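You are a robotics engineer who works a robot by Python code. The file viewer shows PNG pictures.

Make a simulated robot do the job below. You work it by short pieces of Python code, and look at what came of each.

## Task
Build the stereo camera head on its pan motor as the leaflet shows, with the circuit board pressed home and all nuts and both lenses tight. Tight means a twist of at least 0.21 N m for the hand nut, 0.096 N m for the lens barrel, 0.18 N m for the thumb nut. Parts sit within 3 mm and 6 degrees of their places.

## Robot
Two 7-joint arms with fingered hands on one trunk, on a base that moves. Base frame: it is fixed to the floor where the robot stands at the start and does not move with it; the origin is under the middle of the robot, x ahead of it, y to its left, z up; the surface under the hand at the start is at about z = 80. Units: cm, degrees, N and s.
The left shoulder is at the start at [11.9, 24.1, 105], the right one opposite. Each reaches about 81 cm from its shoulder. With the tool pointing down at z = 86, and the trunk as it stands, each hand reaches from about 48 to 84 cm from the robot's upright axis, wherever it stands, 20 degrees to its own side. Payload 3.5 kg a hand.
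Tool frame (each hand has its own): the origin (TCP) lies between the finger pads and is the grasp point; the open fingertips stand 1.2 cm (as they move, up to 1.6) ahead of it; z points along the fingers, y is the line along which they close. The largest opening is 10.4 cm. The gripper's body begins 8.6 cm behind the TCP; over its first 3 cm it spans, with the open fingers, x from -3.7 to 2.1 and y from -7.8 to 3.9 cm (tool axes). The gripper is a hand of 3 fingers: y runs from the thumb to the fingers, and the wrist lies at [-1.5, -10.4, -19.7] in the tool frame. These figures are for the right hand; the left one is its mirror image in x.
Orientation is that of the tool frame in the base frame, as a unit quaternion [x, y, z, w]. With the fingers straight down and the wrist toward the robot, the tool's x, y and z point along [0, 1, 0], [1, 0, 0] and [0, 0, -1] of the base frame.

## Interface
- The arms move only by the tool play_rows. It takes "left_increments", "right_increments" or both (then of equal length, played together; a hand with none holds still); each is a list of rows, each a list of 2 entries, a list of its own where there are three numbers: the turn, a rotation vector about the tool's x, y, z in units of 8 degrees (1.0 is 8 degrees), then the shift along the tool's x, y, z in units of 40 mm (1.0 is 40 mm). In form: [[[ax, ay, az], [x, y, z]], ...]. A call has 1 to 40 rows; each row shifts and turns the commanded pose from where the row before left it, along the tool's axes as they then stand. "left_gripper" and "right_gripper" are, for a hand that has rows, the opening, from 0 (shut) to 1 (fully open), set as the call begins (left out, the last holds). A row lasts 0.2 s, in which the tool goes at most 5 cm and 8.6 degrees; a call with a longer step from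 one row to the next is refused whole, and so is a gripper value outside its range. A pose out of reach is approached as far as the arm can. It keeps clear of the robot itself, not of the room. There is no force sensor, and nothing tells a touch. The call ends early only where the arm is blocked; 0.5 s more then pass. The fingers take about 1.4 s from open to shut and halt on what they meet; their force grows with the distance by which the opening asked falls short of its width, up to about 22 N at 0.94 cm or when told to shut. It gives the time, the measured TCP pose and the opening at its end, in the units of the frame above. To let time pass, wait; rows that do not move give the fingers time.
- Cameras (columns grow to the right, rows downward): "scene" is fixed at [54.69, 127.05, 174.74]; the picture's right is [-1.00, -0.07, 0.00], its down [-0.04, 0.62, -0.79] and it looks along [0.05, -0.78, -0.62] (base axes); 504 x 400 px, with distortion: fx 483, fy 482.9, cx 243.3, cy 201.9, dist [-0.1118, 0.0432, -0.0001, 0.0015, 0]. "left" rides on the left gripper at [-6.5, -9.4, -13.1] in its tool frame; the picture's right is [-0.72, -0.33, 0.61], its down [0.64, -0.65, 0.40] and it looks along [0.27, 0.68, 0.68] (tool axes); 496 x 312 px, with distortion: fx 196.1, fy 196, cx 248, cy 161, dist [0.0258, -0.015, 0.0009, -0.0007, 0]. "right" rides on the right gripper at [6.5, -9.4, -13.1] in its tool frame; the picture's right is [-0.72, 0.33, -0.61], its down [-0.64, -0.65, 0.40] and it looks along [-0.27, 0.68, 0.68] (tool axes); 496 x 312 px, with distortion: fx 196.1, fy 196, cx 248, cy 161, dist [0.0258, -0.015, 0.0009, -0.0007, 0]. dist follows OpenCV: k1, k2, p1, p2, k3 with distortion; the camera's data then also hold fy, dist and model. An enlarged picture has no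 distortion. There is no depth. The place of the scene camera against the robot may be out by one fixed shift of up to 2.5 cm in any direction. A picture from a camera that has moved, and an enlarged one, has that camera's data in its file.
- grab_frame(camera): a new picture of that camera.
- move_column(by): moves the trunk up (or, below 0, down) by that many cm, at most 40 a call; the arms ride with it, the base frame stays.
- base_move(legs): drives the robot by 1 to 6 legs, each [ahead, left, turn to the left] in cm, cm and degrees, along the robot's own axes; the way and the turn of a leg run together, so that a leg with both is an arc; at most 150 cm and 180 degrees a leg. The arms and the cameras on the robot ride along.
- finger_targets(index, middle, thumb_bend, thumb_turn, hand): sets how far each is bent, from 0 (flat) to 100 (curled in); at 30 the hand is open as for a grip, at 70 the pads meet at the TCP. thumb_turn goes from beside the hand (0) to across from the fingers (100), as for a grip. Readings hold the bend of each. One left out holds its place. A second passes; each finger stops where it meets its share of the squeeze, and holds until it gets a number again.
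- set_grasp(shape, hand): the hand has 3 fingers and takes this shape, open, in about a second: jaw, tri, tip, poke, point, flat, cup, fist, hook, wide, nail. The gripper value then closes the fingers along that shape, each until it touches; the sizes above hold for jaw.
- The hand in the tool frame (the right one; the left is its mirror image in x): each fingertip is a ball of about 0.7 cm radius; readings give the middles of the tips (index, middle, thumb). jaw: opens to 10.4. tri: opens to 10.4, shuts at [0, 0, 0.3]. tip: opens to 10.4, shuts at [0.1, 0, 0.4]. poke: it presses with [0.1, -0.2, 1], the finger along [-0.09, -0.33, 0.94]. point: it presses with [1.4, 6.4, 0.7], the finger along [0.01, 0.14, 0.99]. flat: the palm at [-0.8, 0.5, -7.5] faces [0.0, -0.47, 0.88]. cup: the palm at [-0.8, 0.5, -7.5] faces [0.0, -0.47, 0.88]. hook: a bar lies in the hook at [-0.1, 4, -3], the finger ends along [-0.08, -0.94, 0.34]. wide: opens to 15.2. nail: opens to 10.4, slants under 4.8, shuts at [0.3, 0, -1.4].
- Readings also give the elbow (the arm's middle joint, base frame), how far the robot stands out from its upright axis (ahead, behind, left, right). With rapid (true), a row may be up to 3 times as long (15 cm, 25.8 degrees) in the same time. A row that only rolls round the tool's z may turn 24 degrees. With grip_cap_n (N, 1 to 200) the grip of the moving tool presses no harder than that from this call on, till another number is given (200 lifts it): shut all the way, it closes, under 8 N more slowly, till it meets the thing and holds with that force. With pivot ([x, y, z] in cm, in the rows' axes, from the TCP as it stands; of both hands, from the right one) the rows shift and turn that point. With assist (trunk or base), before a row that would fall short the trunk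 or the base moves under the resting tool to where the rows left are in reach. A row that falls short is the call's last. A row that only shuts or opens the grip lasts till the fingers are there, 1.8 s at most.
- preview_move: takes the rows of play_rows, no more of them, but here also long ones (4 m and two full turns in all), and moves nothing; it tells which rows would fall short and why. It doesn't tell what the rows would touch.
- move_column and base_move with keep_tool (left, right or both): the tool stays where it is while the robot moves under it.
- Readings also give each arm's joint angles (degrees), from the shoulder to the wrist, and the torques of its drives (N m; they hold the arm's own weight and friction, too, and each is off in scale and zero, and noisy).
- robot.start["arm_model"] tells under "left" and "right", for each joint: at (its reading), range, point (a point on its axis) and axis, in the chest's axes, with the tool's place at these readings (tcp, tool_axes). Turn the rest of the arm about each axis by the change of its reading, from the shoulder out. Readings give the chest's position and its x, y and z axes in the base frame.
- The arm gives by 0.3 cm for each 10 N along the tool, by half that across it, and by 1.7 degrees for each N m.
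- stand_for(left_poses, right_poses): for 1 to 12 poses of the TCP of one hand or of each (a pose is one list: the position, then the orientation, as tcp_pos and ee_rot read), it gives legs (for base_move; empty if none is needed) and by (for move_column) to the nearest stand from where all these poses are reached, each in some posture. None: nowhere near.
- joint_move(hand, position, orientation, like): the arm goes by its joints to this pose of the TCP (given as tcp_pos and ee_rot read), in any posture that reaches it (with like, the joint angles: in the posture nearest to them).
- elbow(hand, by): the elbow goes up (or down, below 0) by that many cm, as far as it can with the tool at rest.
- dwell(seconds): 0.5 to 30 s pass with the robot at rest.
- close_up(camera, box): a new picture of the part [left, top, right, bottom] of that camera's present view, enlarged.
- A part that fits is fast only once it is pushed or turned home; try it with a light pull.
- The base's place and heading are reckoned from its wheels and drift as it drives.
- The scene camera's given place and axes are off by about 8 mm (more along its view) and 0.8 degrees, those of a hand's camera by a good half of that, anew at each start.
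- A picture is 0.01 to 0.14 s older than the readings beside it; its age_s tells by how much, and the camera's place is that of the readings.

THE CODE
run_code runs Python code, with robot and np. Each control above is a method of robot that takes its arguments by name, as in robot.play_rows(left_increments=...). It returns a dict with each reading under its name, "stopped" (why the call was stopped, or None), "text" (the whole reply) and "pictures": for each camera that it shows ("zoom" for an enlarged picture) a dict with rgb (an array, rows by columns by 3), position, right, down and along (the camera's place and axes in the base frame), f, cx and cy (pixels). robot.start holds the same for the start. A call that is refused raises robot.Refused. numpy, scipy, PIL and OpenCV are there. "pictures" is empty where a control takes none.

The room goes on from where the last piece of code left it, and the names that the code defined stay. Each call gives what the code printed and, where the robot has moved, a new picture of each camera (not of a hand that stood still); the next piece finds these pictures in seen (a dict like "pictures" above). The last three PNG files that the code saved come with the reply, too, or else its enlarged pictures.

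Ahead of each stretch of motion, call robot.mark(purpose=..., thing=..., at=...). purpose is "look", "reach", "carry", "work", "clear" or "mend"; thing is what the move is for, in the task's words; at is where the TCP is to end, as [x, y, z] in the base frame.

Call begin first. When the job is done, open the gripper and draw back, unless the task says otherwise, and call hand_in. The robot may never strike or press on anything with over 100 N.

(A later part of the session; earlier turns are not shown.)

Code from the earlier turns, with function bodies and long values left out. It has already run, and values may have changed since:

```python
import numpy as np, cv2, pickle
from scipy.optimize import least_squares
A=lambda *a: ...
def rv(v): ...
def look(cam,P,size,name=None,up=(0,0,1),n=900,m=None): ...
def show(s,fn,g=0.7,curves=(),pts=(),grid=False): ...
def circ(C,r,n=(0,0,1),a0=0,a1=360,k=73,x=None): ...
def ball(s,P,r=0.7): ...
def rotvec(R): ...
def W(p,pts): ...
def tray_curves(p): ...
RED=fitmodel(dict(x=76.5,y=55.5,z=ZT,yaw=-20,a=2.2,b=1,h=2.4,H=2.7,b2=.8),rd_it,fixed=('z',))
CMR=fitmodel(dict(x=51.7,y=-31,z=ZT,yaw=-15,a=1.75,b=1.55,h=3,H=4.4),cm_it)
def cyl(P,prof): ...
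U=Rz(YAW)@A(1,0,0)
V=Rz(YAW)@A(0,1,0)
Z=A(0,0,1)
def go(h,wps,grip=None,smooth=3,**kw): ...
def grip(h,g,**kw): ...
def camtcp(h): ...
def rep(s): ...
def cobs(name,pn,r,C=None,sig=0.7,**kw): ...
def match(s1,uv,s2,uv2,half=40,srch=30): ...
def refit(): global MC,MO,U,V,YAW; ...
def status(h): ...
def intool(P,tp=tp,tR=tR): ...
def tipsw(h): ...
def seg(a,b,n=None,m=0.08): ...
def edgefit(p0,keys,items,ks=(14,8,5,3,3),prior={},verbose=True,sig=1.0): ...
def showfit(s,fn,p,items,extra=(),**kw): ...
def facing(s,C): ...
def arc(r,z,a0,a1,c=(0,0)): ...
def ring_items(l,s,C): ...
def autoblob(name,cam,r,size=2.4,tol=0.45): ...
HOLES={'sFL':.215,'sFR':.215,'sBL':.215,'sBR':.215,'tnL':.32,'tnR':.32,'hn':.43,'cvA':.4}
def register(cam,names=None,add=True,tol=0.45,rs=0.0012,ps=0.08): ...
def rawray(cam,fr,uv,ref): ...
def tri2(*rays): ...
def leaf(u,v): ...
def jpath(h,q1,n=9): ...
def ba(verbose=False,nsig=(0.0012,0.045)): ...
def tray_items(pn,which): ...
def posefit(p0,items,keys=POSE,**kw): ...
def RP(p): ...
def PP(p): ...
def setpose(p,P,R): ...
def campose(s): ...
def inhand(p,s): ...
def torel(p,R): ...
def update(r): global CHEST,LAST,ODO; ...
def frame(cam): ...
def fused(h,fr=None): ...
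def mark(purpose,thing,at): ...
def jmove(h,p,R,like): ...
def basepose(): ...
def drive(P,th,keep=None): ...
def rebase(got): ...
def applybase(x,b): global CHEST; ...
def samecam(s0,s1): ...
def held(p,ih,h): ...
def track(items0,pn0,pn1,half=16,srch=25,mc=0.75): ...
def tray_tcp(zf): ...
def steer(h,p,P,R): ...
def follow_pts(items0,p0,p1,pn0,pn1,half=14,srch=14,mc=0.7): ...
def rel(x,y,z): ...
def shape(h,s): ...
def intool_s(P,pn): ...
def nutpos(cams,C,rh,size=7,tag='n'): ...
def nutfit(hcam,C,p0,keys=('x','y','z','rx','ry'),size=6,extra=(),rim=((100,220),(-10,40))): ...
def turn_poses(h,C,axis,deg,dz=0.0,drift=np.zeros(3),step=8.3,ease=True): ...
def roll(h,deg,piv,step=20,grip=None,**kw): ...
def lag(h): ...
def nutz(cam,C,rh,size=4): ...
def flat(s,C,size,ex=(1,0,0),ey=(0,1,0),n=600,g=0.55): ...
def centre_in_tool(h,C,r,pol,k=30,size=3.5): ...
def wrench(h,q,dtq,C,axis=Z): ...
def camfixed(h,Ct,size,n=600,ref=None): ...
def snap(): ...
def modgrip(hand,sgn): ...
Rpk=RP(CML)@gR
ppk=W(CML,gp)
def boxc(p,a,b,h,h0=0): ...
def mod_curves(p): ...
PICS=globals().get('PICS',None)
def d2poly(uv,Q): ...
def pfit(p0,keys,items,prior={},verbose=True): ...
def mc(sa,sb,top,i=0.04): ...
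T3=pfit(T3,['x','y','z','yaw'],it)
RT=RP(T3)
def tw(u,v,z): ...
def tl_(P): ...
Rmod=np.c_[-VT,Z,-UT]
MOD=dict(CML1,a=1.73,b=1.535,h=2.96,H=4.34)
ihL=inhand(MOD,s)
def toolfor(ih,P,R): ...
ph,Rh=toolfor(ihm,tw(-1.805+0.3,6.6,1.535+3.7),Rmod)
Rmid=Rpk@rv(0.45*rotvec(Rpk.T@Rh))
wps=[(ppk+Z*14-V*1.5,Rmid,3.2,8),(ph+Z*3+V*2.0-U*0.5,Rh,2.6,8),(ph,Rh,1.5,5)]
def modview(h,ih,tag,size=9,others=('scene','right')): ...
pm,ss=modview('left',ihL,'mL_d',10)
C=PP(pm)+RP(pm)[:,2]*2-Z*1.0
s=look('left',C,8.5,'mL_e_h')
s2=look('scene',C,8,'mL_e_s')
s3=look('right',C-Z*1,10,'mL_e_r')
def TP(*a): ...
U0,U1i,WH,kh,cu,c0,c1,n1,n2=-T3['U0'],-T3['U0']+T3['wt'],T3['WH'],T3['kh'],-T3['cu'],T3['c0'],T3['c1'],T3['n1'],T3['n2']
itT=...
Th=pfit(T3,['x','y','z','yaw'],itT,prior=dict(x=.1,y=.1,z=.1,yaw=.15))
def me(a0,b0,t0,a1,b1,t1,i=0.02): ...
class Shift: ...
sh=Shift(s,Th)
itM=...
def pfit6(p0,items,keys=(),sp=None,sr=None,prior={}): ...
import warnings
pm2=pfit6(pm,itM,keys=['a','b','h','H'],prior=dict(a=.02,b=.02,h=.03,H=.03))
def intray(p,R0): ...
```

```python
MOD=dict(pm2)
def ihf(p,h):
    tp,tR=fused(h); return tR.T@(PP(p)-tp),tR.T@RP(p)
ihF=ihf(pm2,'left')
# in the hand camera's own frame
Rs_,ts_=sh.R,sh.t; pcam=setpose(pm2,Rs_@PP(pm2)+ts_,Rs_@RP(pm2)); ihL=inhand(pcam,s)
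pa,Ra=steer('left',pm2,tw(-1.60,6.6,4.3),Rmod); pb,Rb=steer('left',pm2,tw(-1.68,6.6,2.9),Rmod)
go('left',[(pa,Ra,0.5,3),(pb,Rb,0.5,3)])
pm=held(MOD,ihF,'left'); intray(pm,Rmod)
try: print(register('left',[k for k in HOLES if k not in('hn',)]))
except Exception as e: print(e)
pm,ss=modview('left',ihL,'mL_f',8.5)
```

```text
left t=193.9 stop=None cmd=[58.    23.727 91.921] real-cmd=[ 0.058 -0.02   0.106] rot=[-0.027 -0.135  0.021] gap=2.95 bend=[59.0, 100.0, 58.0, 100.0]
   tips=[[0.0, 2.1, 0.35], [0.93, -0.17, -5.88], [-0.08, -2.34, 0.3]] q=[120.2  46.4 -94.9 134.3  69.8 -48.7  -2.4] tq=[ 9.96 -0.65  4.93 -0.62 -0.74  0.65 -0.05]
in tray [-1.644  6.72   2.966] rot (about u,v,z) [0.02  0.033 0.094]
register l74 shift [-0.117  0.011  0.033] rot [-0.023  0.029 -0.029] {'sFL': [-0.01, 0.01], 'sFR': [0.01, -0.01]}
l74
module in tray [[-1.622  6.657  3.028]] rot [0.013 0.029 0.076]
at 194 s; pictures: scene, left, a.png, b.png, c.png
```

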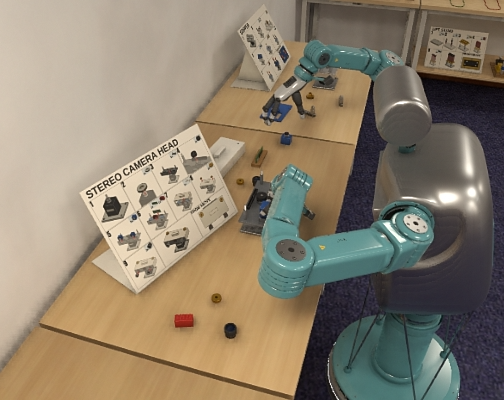

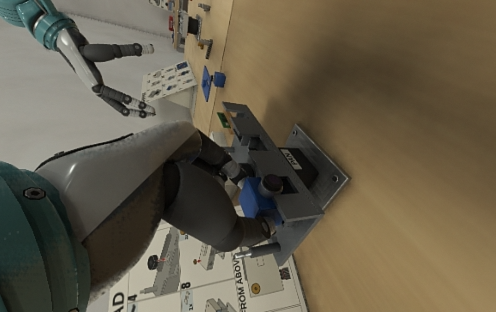

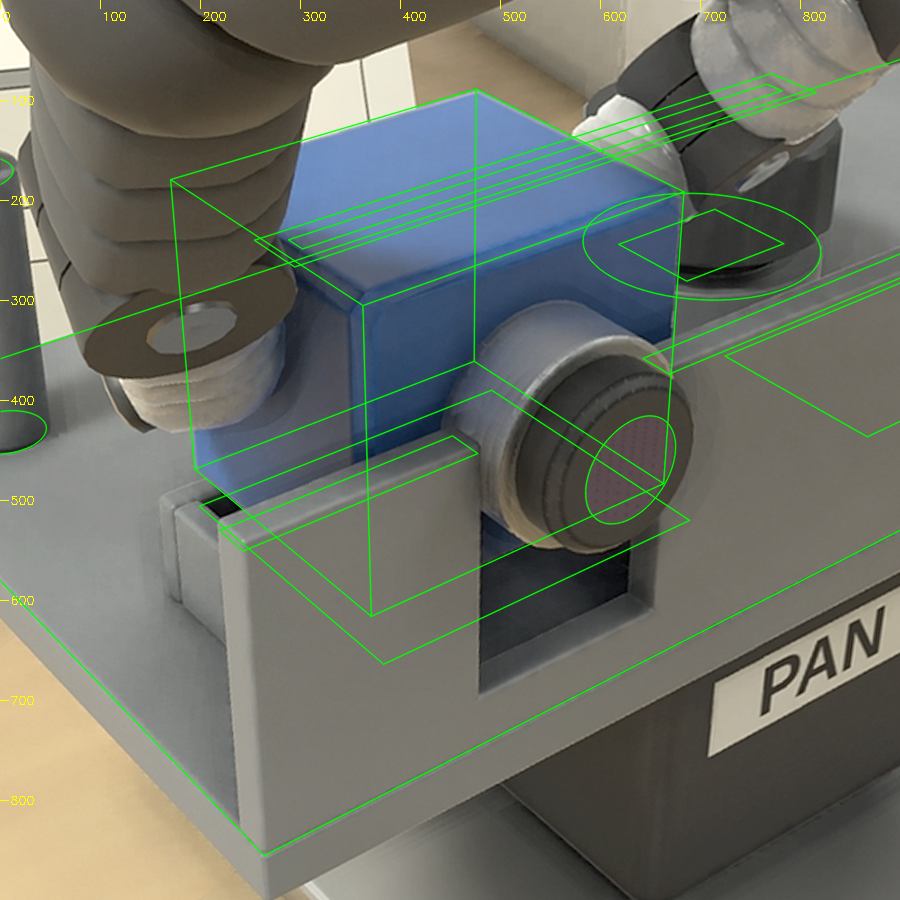

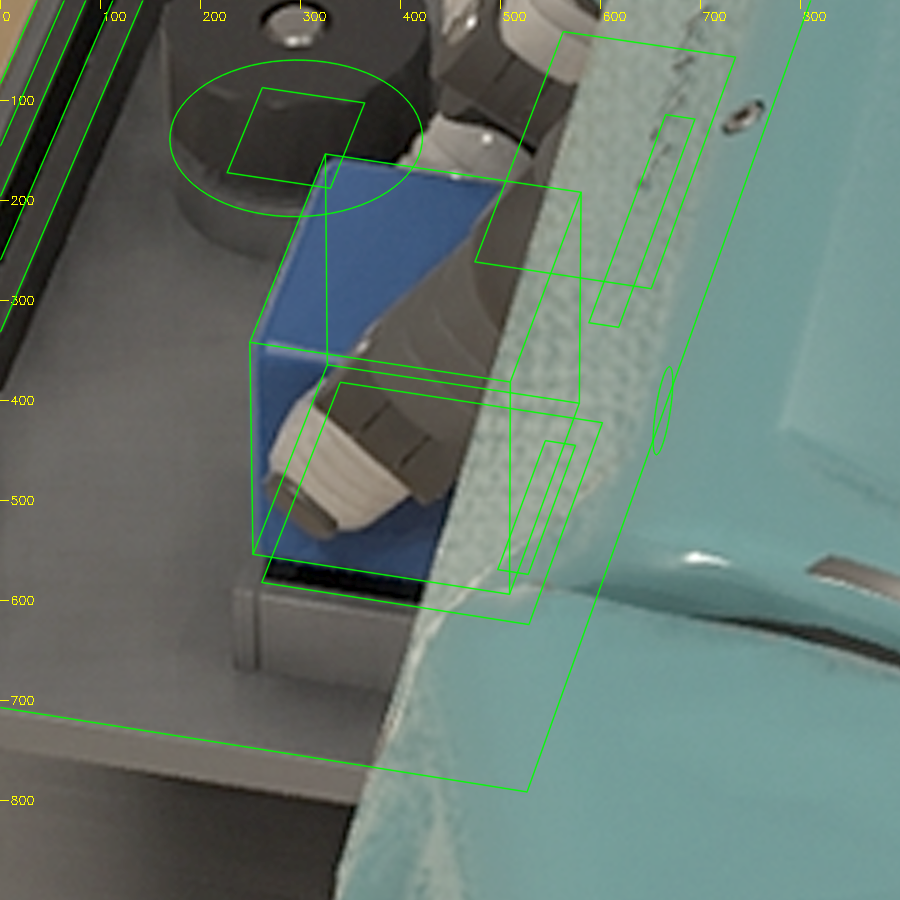

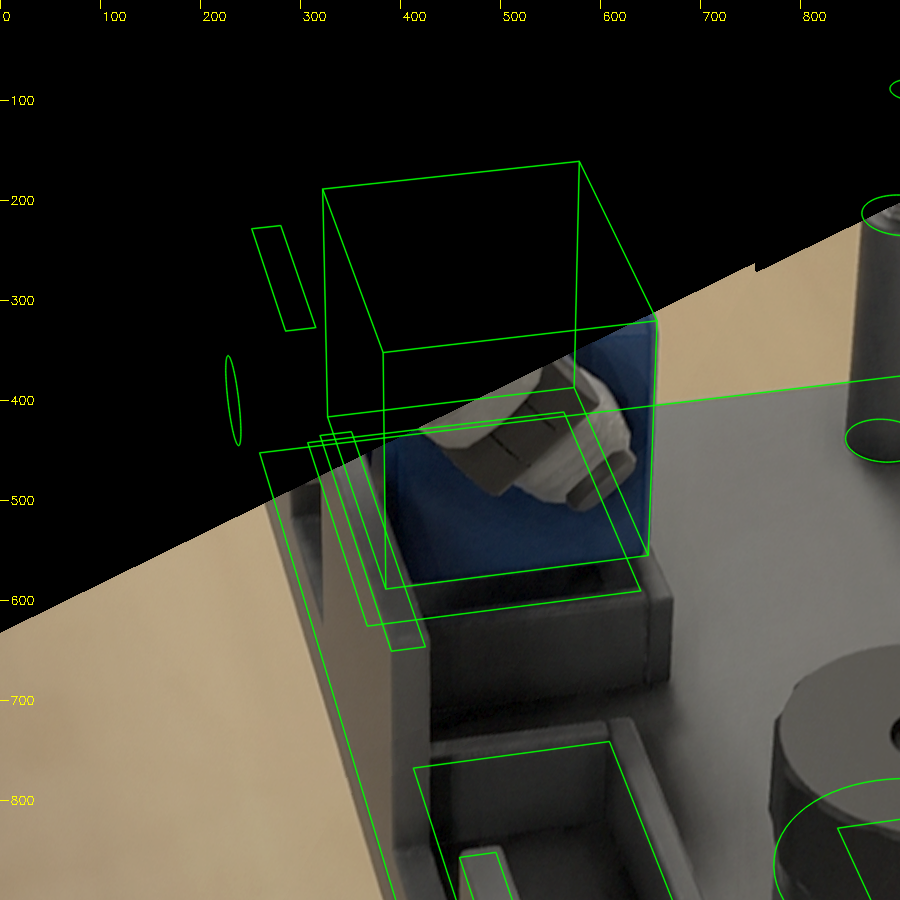

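```python
pm=held(MOD,ihF,'left')
pa,Ra=steer('left',pm,tw(-1.82,6.61,2.85),Rmod)
go('left',[(pa,Ra,0.15,3)])
pm=held(MOD,ihF,'left'); intray(pm,Rmod); e=tl_(PP(pm))[0]
if abs(e[0]+1.81)<0.06 and abs(e[1]-6.6)<0.08:
    pb,Rb=steer('left',pm,tw(-1.81,6.6,2.2),Rmod)
    go('left',[(pb,Rb,0.2,3)]); pm=held(MOD,ihF,'left'); intray(pm,Rmod)
pm,ss=modview('left',ihL,'mL_g',8.5)
```

```text
left t=194.9 stop=None cmd=[57.804 23.66  91.804] real-cmd=[ 0.038 -0.047  0.064] rot=[ 0.018 -0.132  0.18 ] gap=2.95 bend=[59.0, 100.0, 58.0, 100.0]
   tips=[[0.0, 2.1, 0.35], [0.93, -0.17, -5.88], [0.1, -2.39, 0.37]] q=[120.   46.1 -94.9 134.7  69.  -49.1  -1.4] tq=[10.09 -1.54  5.42 -0.42 -0.58  0.73 -0.06]
in tray [-1.835  6.583  2.807] rot (about u,v,z) [0.043 0.013 0.16 ]
left t=196.3 stop=None cmd=[57.832 23.676 91.196] real-cmd=[ 0.033 -0.082  0.039] rot=[ 0.066 -0.117  0.319] gap=2.99 bend=[59.0, 100.0, 58.0, 100.0]
   tips=[[0.0, 2.1, 0.35], [0.93, -0.17, -5.88], [-0.09, -2.43, 0.31]] q=[119.   46.2 -95.3 134.9  67.5 -48.8  -1.1] tq=[ 9.84 -0.93  5.06 -0.46 -0.69  0.89 -0.11]
in tray [-1.808  6.568  2.175] rot (about u,v,z) [0.044 0.025 0.139]
module in tray [[-1.662  6.53   2.204]] rot [ 0.065 -0.003  0.15 ]
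at 196 s; pictures: scene, left, a.png, b.png, c.png
```

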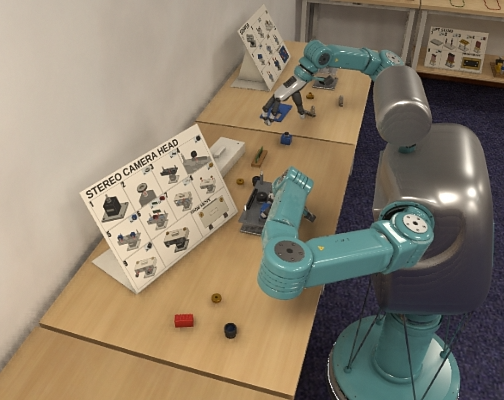

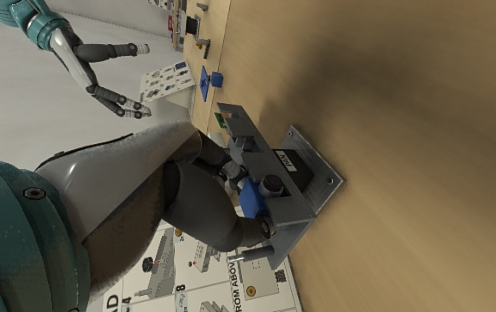

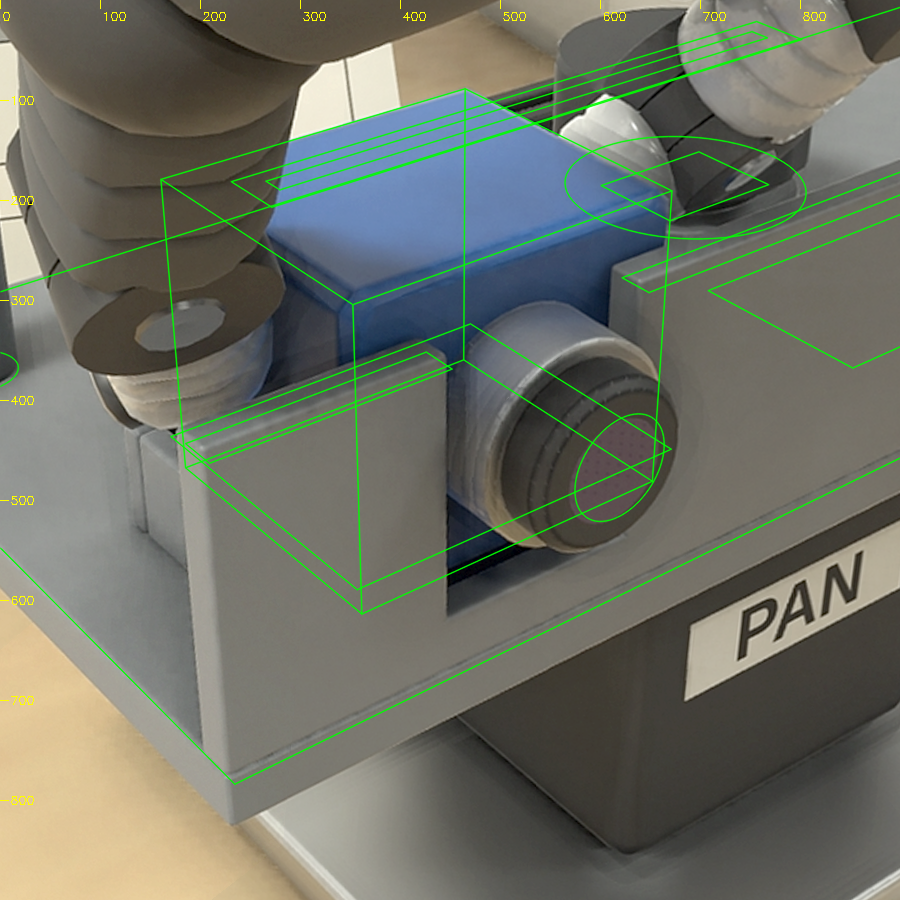

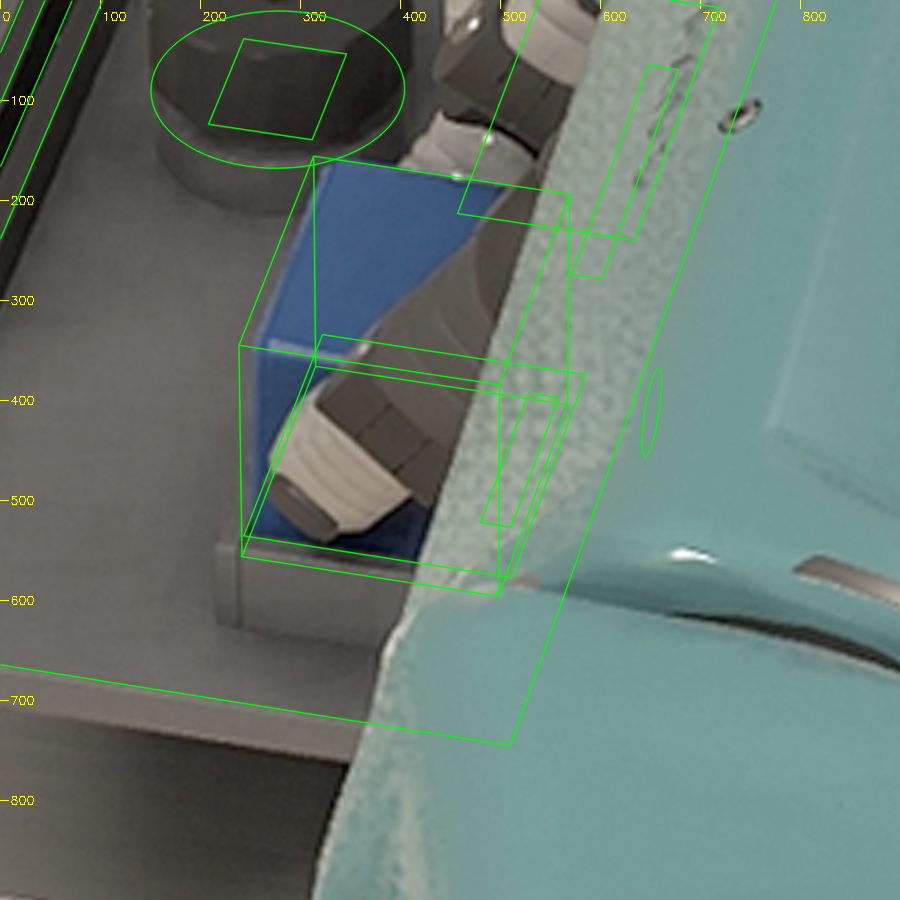

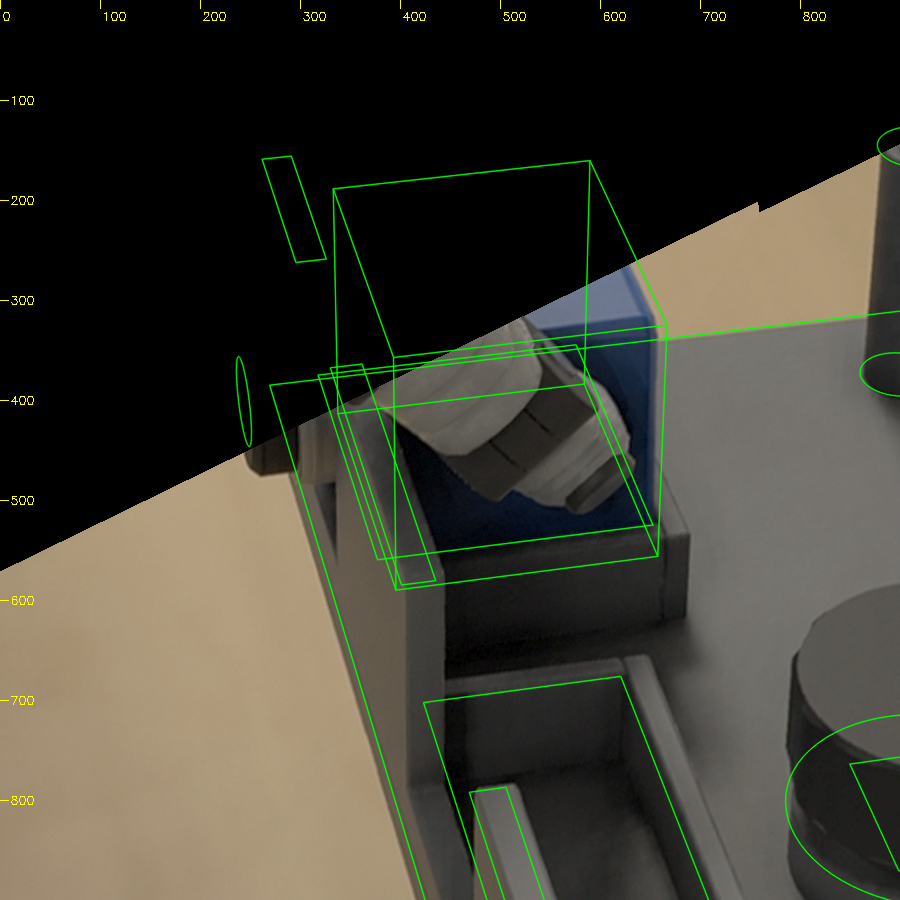

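```python
pm=held(MOD,ihF,'left')
pb,Rb=steer('left',pm,tw(-1.81,6.6,1.55),Rmod)
go('left',[(pb,Rb,0.25,3)]); pm=held(MOD,ihF,'left'); intray(pm,Rmod)
mark('clear','camera module',pb)
grip('left',0.46)
pm=setpose(MOD,tw(-1.80,6.6,1.545),Rmod)
C=PP(pm)+RP(pm)[:,2]*2
try: print(register('left',[k for k in HOLES if k not in('hn',)]))
except Exception as e: print(e)
cv=boxc(pm,pm['a'],pm['b'],pm['h'])+[W(pm,circ([0,0,pm['H']],0.5))]
s=look('left',C,8.5,'mL_h_h'); show(s,'a.png',curves=cv,g=0.6)
s3=look('right',C,8.5,'mL_h_r'); show(s3,'b.png',curves=cv,g=0.6)
print(RED)
def red_curves(p): return boxc(p,2.22,0.965,2.47)
s2=look('scene',A(76.2,55.8,81.3),9,'red_s'); show(s2,'c.png',grid=True,g=0.7,curves=red_curves(dict(RED,z=80.0)))
```

```text
left t=197.8 stop=None cmd=[57.837 23.711 90.571] real-cmd=[0.023 0.047 0.101] rot=[ 0.087 -0.092  0.438] gap=2.97 bend=[59.0, 100.0, 58.0, 100.0]
   tips=[[0.0, 2.1, 0.35], [0.93, -0.17, -5.88], [-0.09, -2.43, 0.31]] q=[118.   46.5 -95.7 135.2  66.1 -48.5  -0.9] tq=[10.16 -1.02  4.88 -0.39 -0.48  0.42 -0.12]
in tray [-1.848  6.727  1.612] rot (about u,v,z) [0.016 0.028 0.119]
left t=199.2 stop=None cmd=[57.837 23.711 90.571] real-cmd=[0.018 0.062 0.109] rot=[ 0.094 -0.096  0.438] gap=4.68 bend=[51.0, 93.0, 52.0, 100.0]
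   tips=[[0.07, 3.1, 0.4], [0.84, -0.39, -4.78], [-0.01, -3.24, 0.27]] q=[118.   46.5 -95.7 135.2  66.1 -48.5  -0.9] tq=[10.04 -1.24  4.89 -0.43 -0.54  0.58 -0.09]
register l77 shift [-0.126  0.007  0.01 ] rot [-0.016  0.031 -0.03 ] {'sFL': [-0.0, 0.01], 'sFR': [0.01, -0.01]}
l77
{'x': np.float64(76.37407682724798), 'y': np.float64(55.732439826617934), 'z': 79.72, 'yaw': np.float64(8.12943084374974), 'a': np.float64(2.2177657053143203), 'b': np.float64(0.9631790359660914), 'h': np.float64(2.4725418227840192), 'H': np.float64(2.9601233714108175), 'b2': np.float64(0.7247135194421009)}
at 199 s; pictures: scene, left, a.png, b.png, c.png
```

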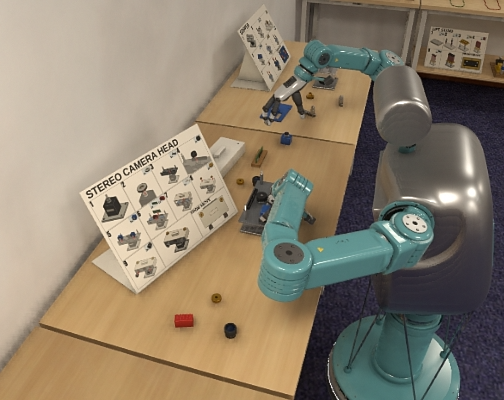

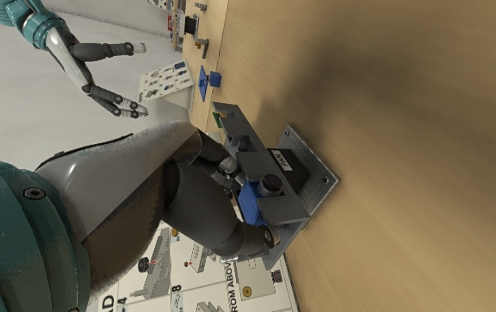

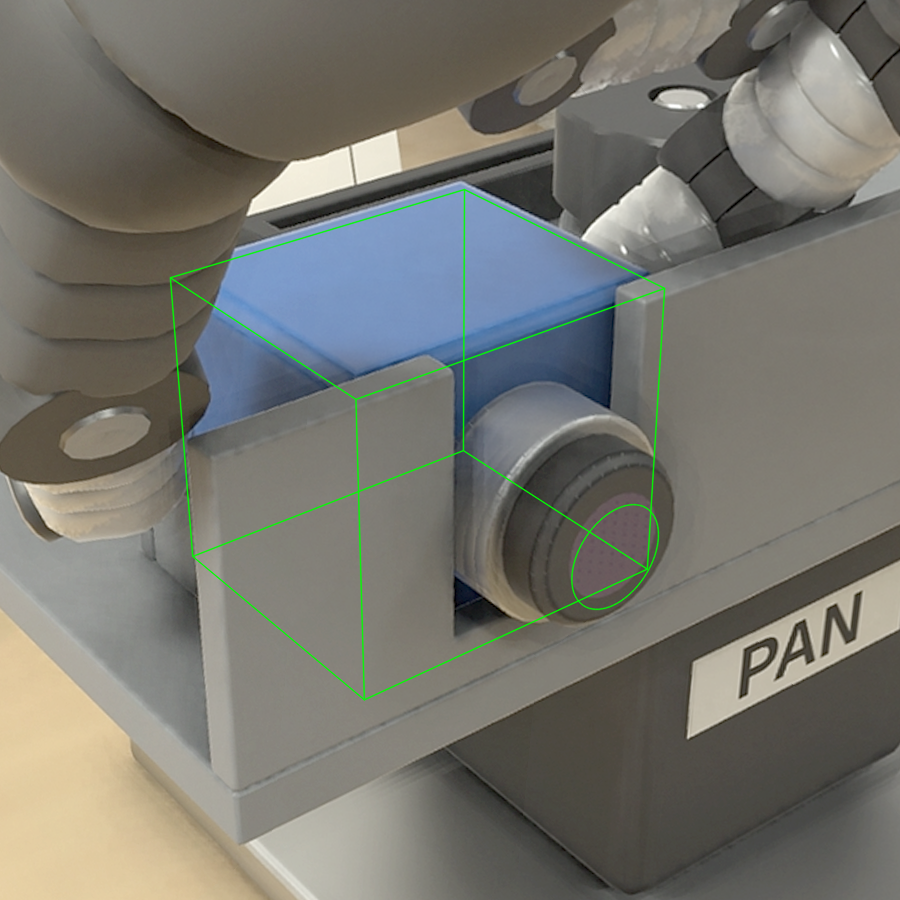

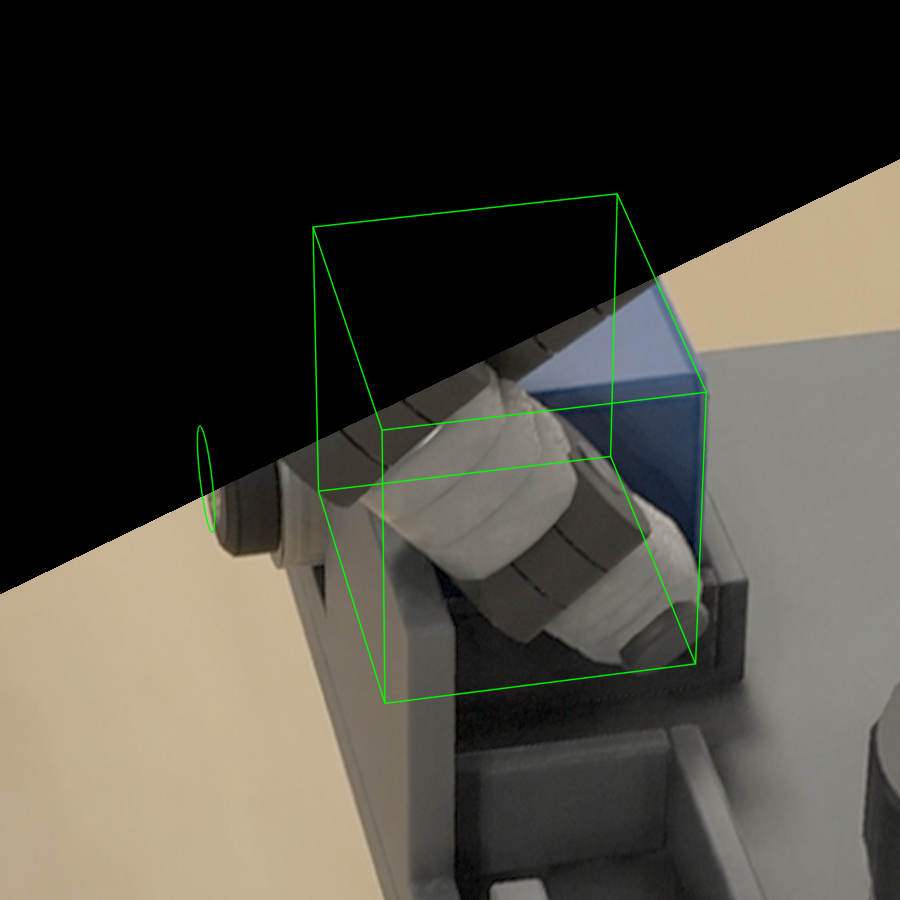

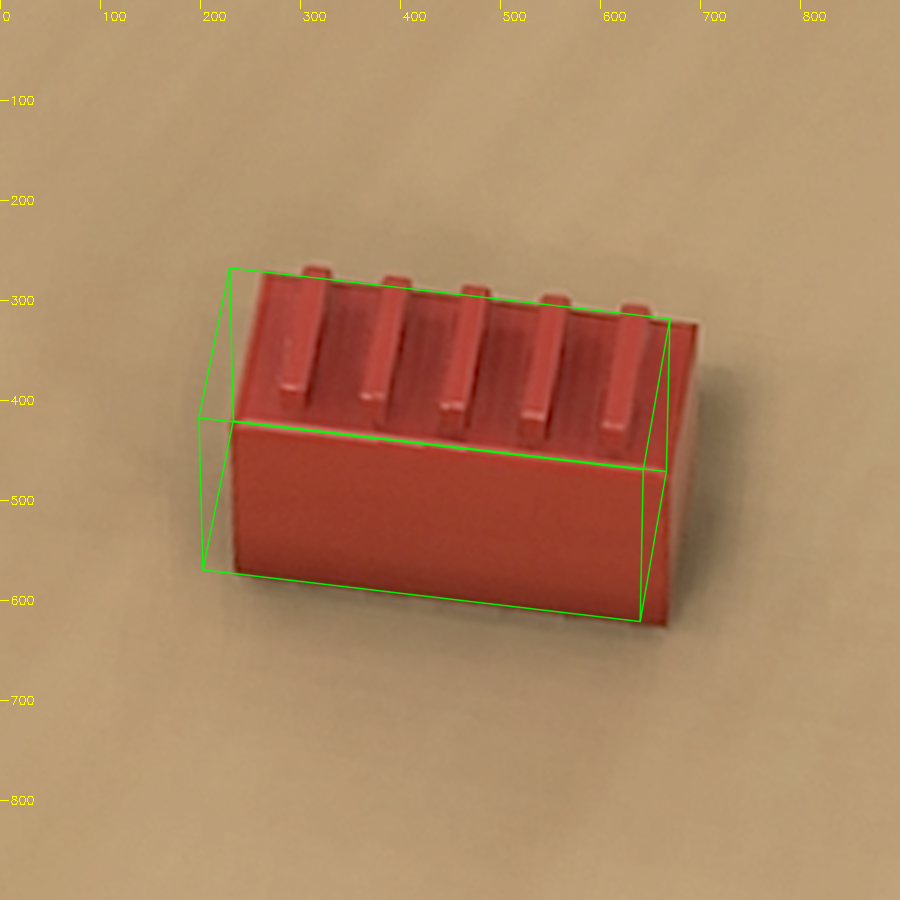

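```python
from PIL import Image, ImageDraw
import cv2
def toolflat(h,s,x,cy,cz,size,n=900,g=0.55):
    tp,tR=campose(s); ys=cy+(np.arange(n)-n/2)*size/n; zs_=cz+(np.arange(n)-n/2)*size/n
    Y,Z_=np.meshgrid(ys,zs_); P=tp+np.c_[np.full(n*n,x),Y.ravel(),Z_.ravel()]@tR.T
    uv=s.proj(P).astype(np.float32).reshape(n,n,2); im=cv2.remap(s.rgb,uv[...,0],uv[...,1],cv2.INTER_LINEAR)
    im=Image.fromarray((255*(im/255.)**g).astype(np.uint8)); d=ImageDraw.Draw(im)
    for k in range(-20,21):
        u=(k-cy)*n/size+n/2; d.line([(u,0),(u,n)],fill=(255,255,0),width=1); d.text((u+2,2),str(k),fill=(255,0,0))
        v=(k-cz)*n/size+n/2; d.line([(0,v),(n,v)],fill=(255,255,0),width=1); d.text((2,v+2),str(k),fill=(255,0,0))
    return im
tp,tR=fused('left')
s=look('left',tp+tR@A(0,0,-2),18,'fing',n=1200)
toolflat('left',s,-0.8,0,-2,14).save('a.png')
s3=look('right',tp+tR@A(0,4,-1),9,'fing_r'); show(s3,'b.png',grid=True,g=0.6,curves=[ball(s3,tipsw('left')[0])])
for n_ in PICS:
    if n_.startswith('mL_a'): print(n_)
sa=PICS['mL_a']; toolflat('left',sa,-0.8,0,-2,14).save('c.png')
```

```text
mL_a
at 199 s; pictures: a.png, b.png, c.png
```

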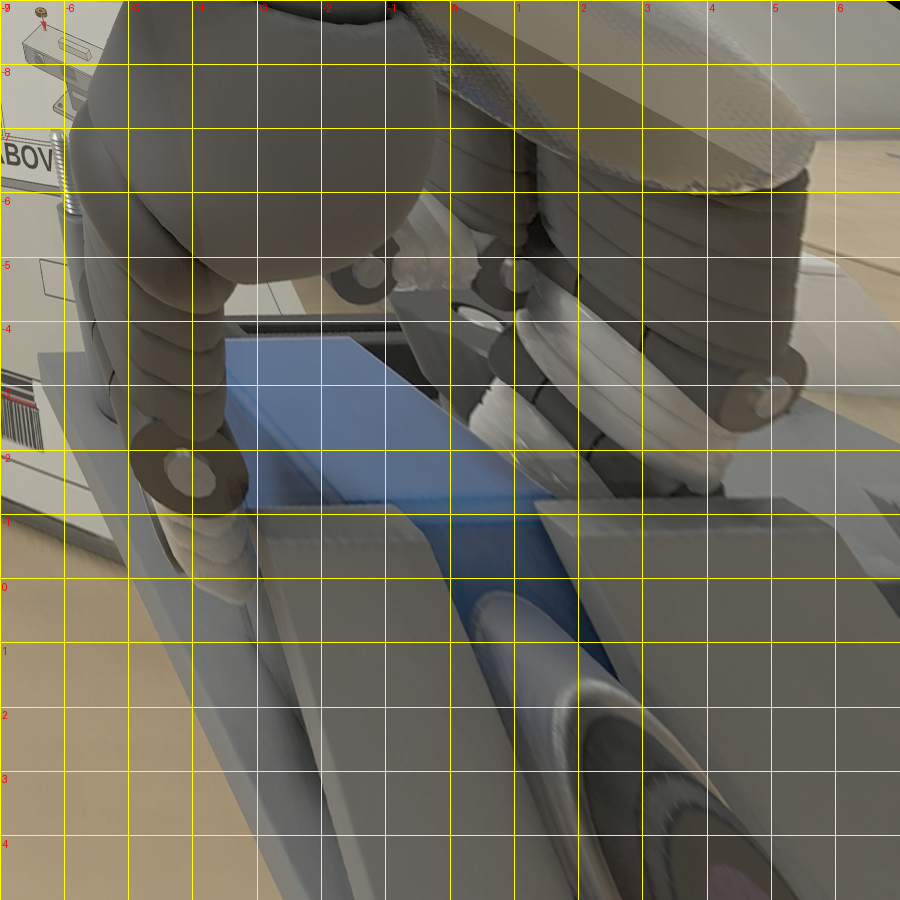

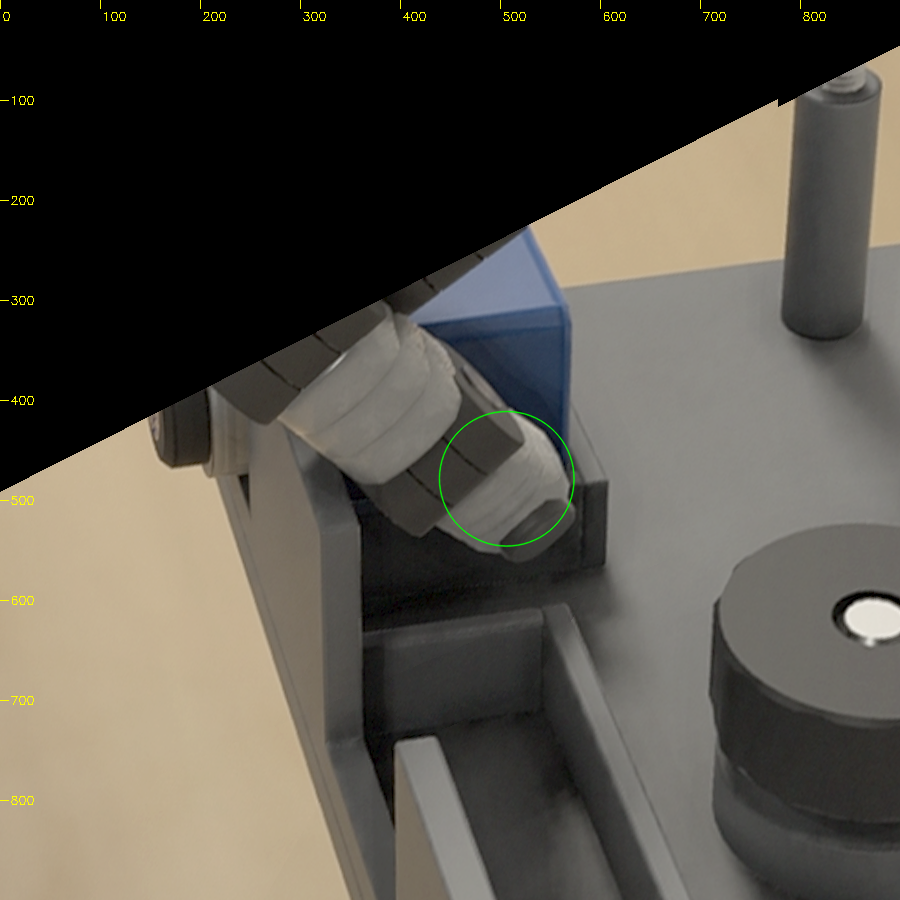

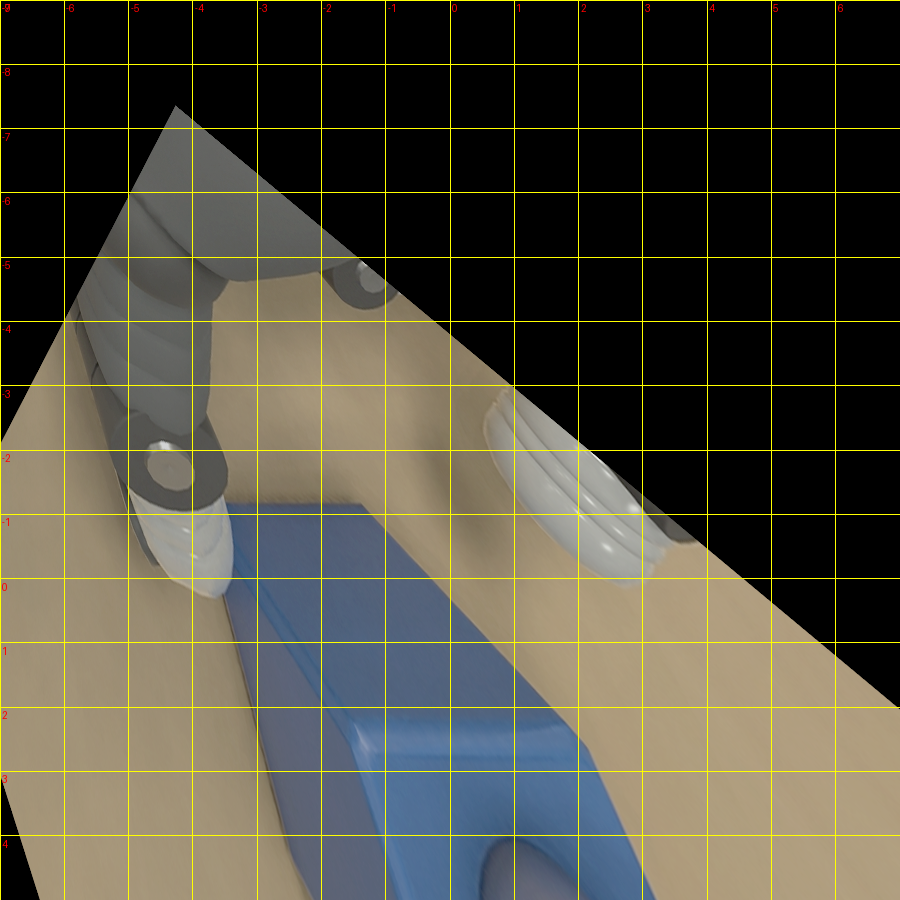

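```python
se=PICS['mL_e_h']; tp,tR=campose(se)
for nm,uv in [('DIP',(757,177)),('thumbIP',(198,338))]:
    P=se.onplane(A(*uv),tp+tR@A(-0.75,0,0),tR[:,0]); print(nm,tR.T@(np.ravel(P)-tp))
toolflat('left',se,-0.75,0.5,-1.5,9).save('a.png')
sd=PICS['mL_d_h']; toolflat('left',sd,-0.75,0.5,-1.5,9).save('b.png')
s=look('scene',A(76.05,55.75,81.3),7,'red_s')
lf=leaf(0.3,0.5) if False else None
print(leaf(0,0),leaf(1,1))
```

```text
DIP [-0.75   3.153 -0.728]
thumbIP [-0.75  -3.237 -1.337]
[102.951  39.575 106.327] [66.523 12.742 81.125]
at 199 s; pictures: a.png, b.png
```

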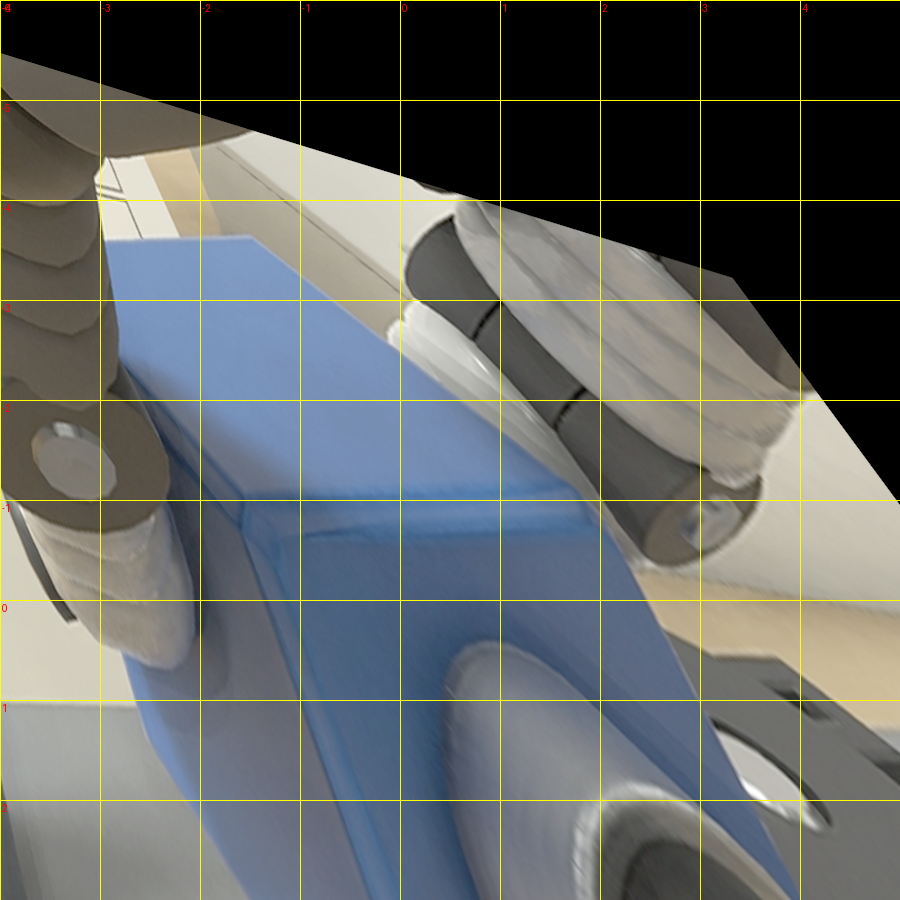

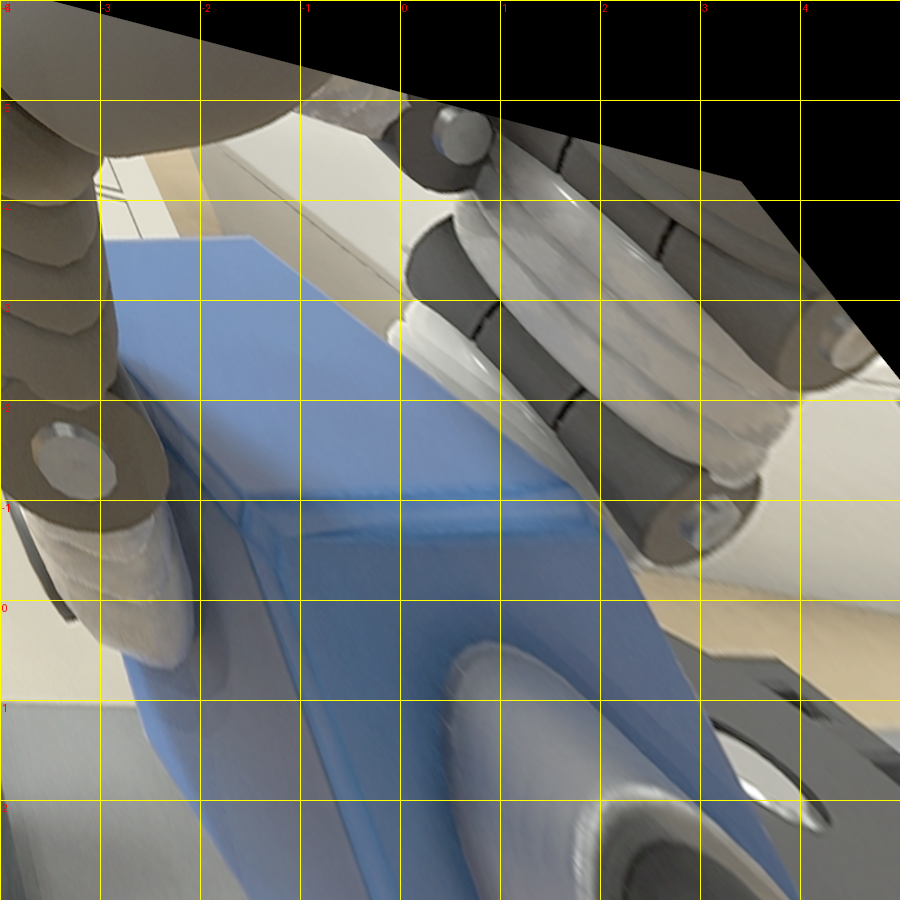

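```python
print(CMR)
Cr=A(52.5,-30.2,82)
s1=look('scene',Cr,9,'mR_s'); show(s1,'a.png',grid=True,curves=mod_curves(dict(CMR,z=80.03)))
s2=look('left',Cr,12,'mR_l'); show(s2,'b.png',grid=True,curves=mod_curves(dict(CMR,z=80.03)))
s3=look('scene',Cr+A(5,-8,0),60,'mR_w'); show(s3,'c.png',grid=True)
```

```text
{'x': np.float64(52.590918989601754), 'y': np.float64(-30.535036603806827), 'z': np.float64(79.64861310306348), 'yaw': np.float64(-16.382432335692698), 'a': np.float64(1.7697998845264722), 'b': np.float64(1.543799487589311), 'h': np.float64(2.892903695307435), 'H': np.float64(4.243511389515528)}
at 199 s; pictures: a.png, b.png, c.png
```

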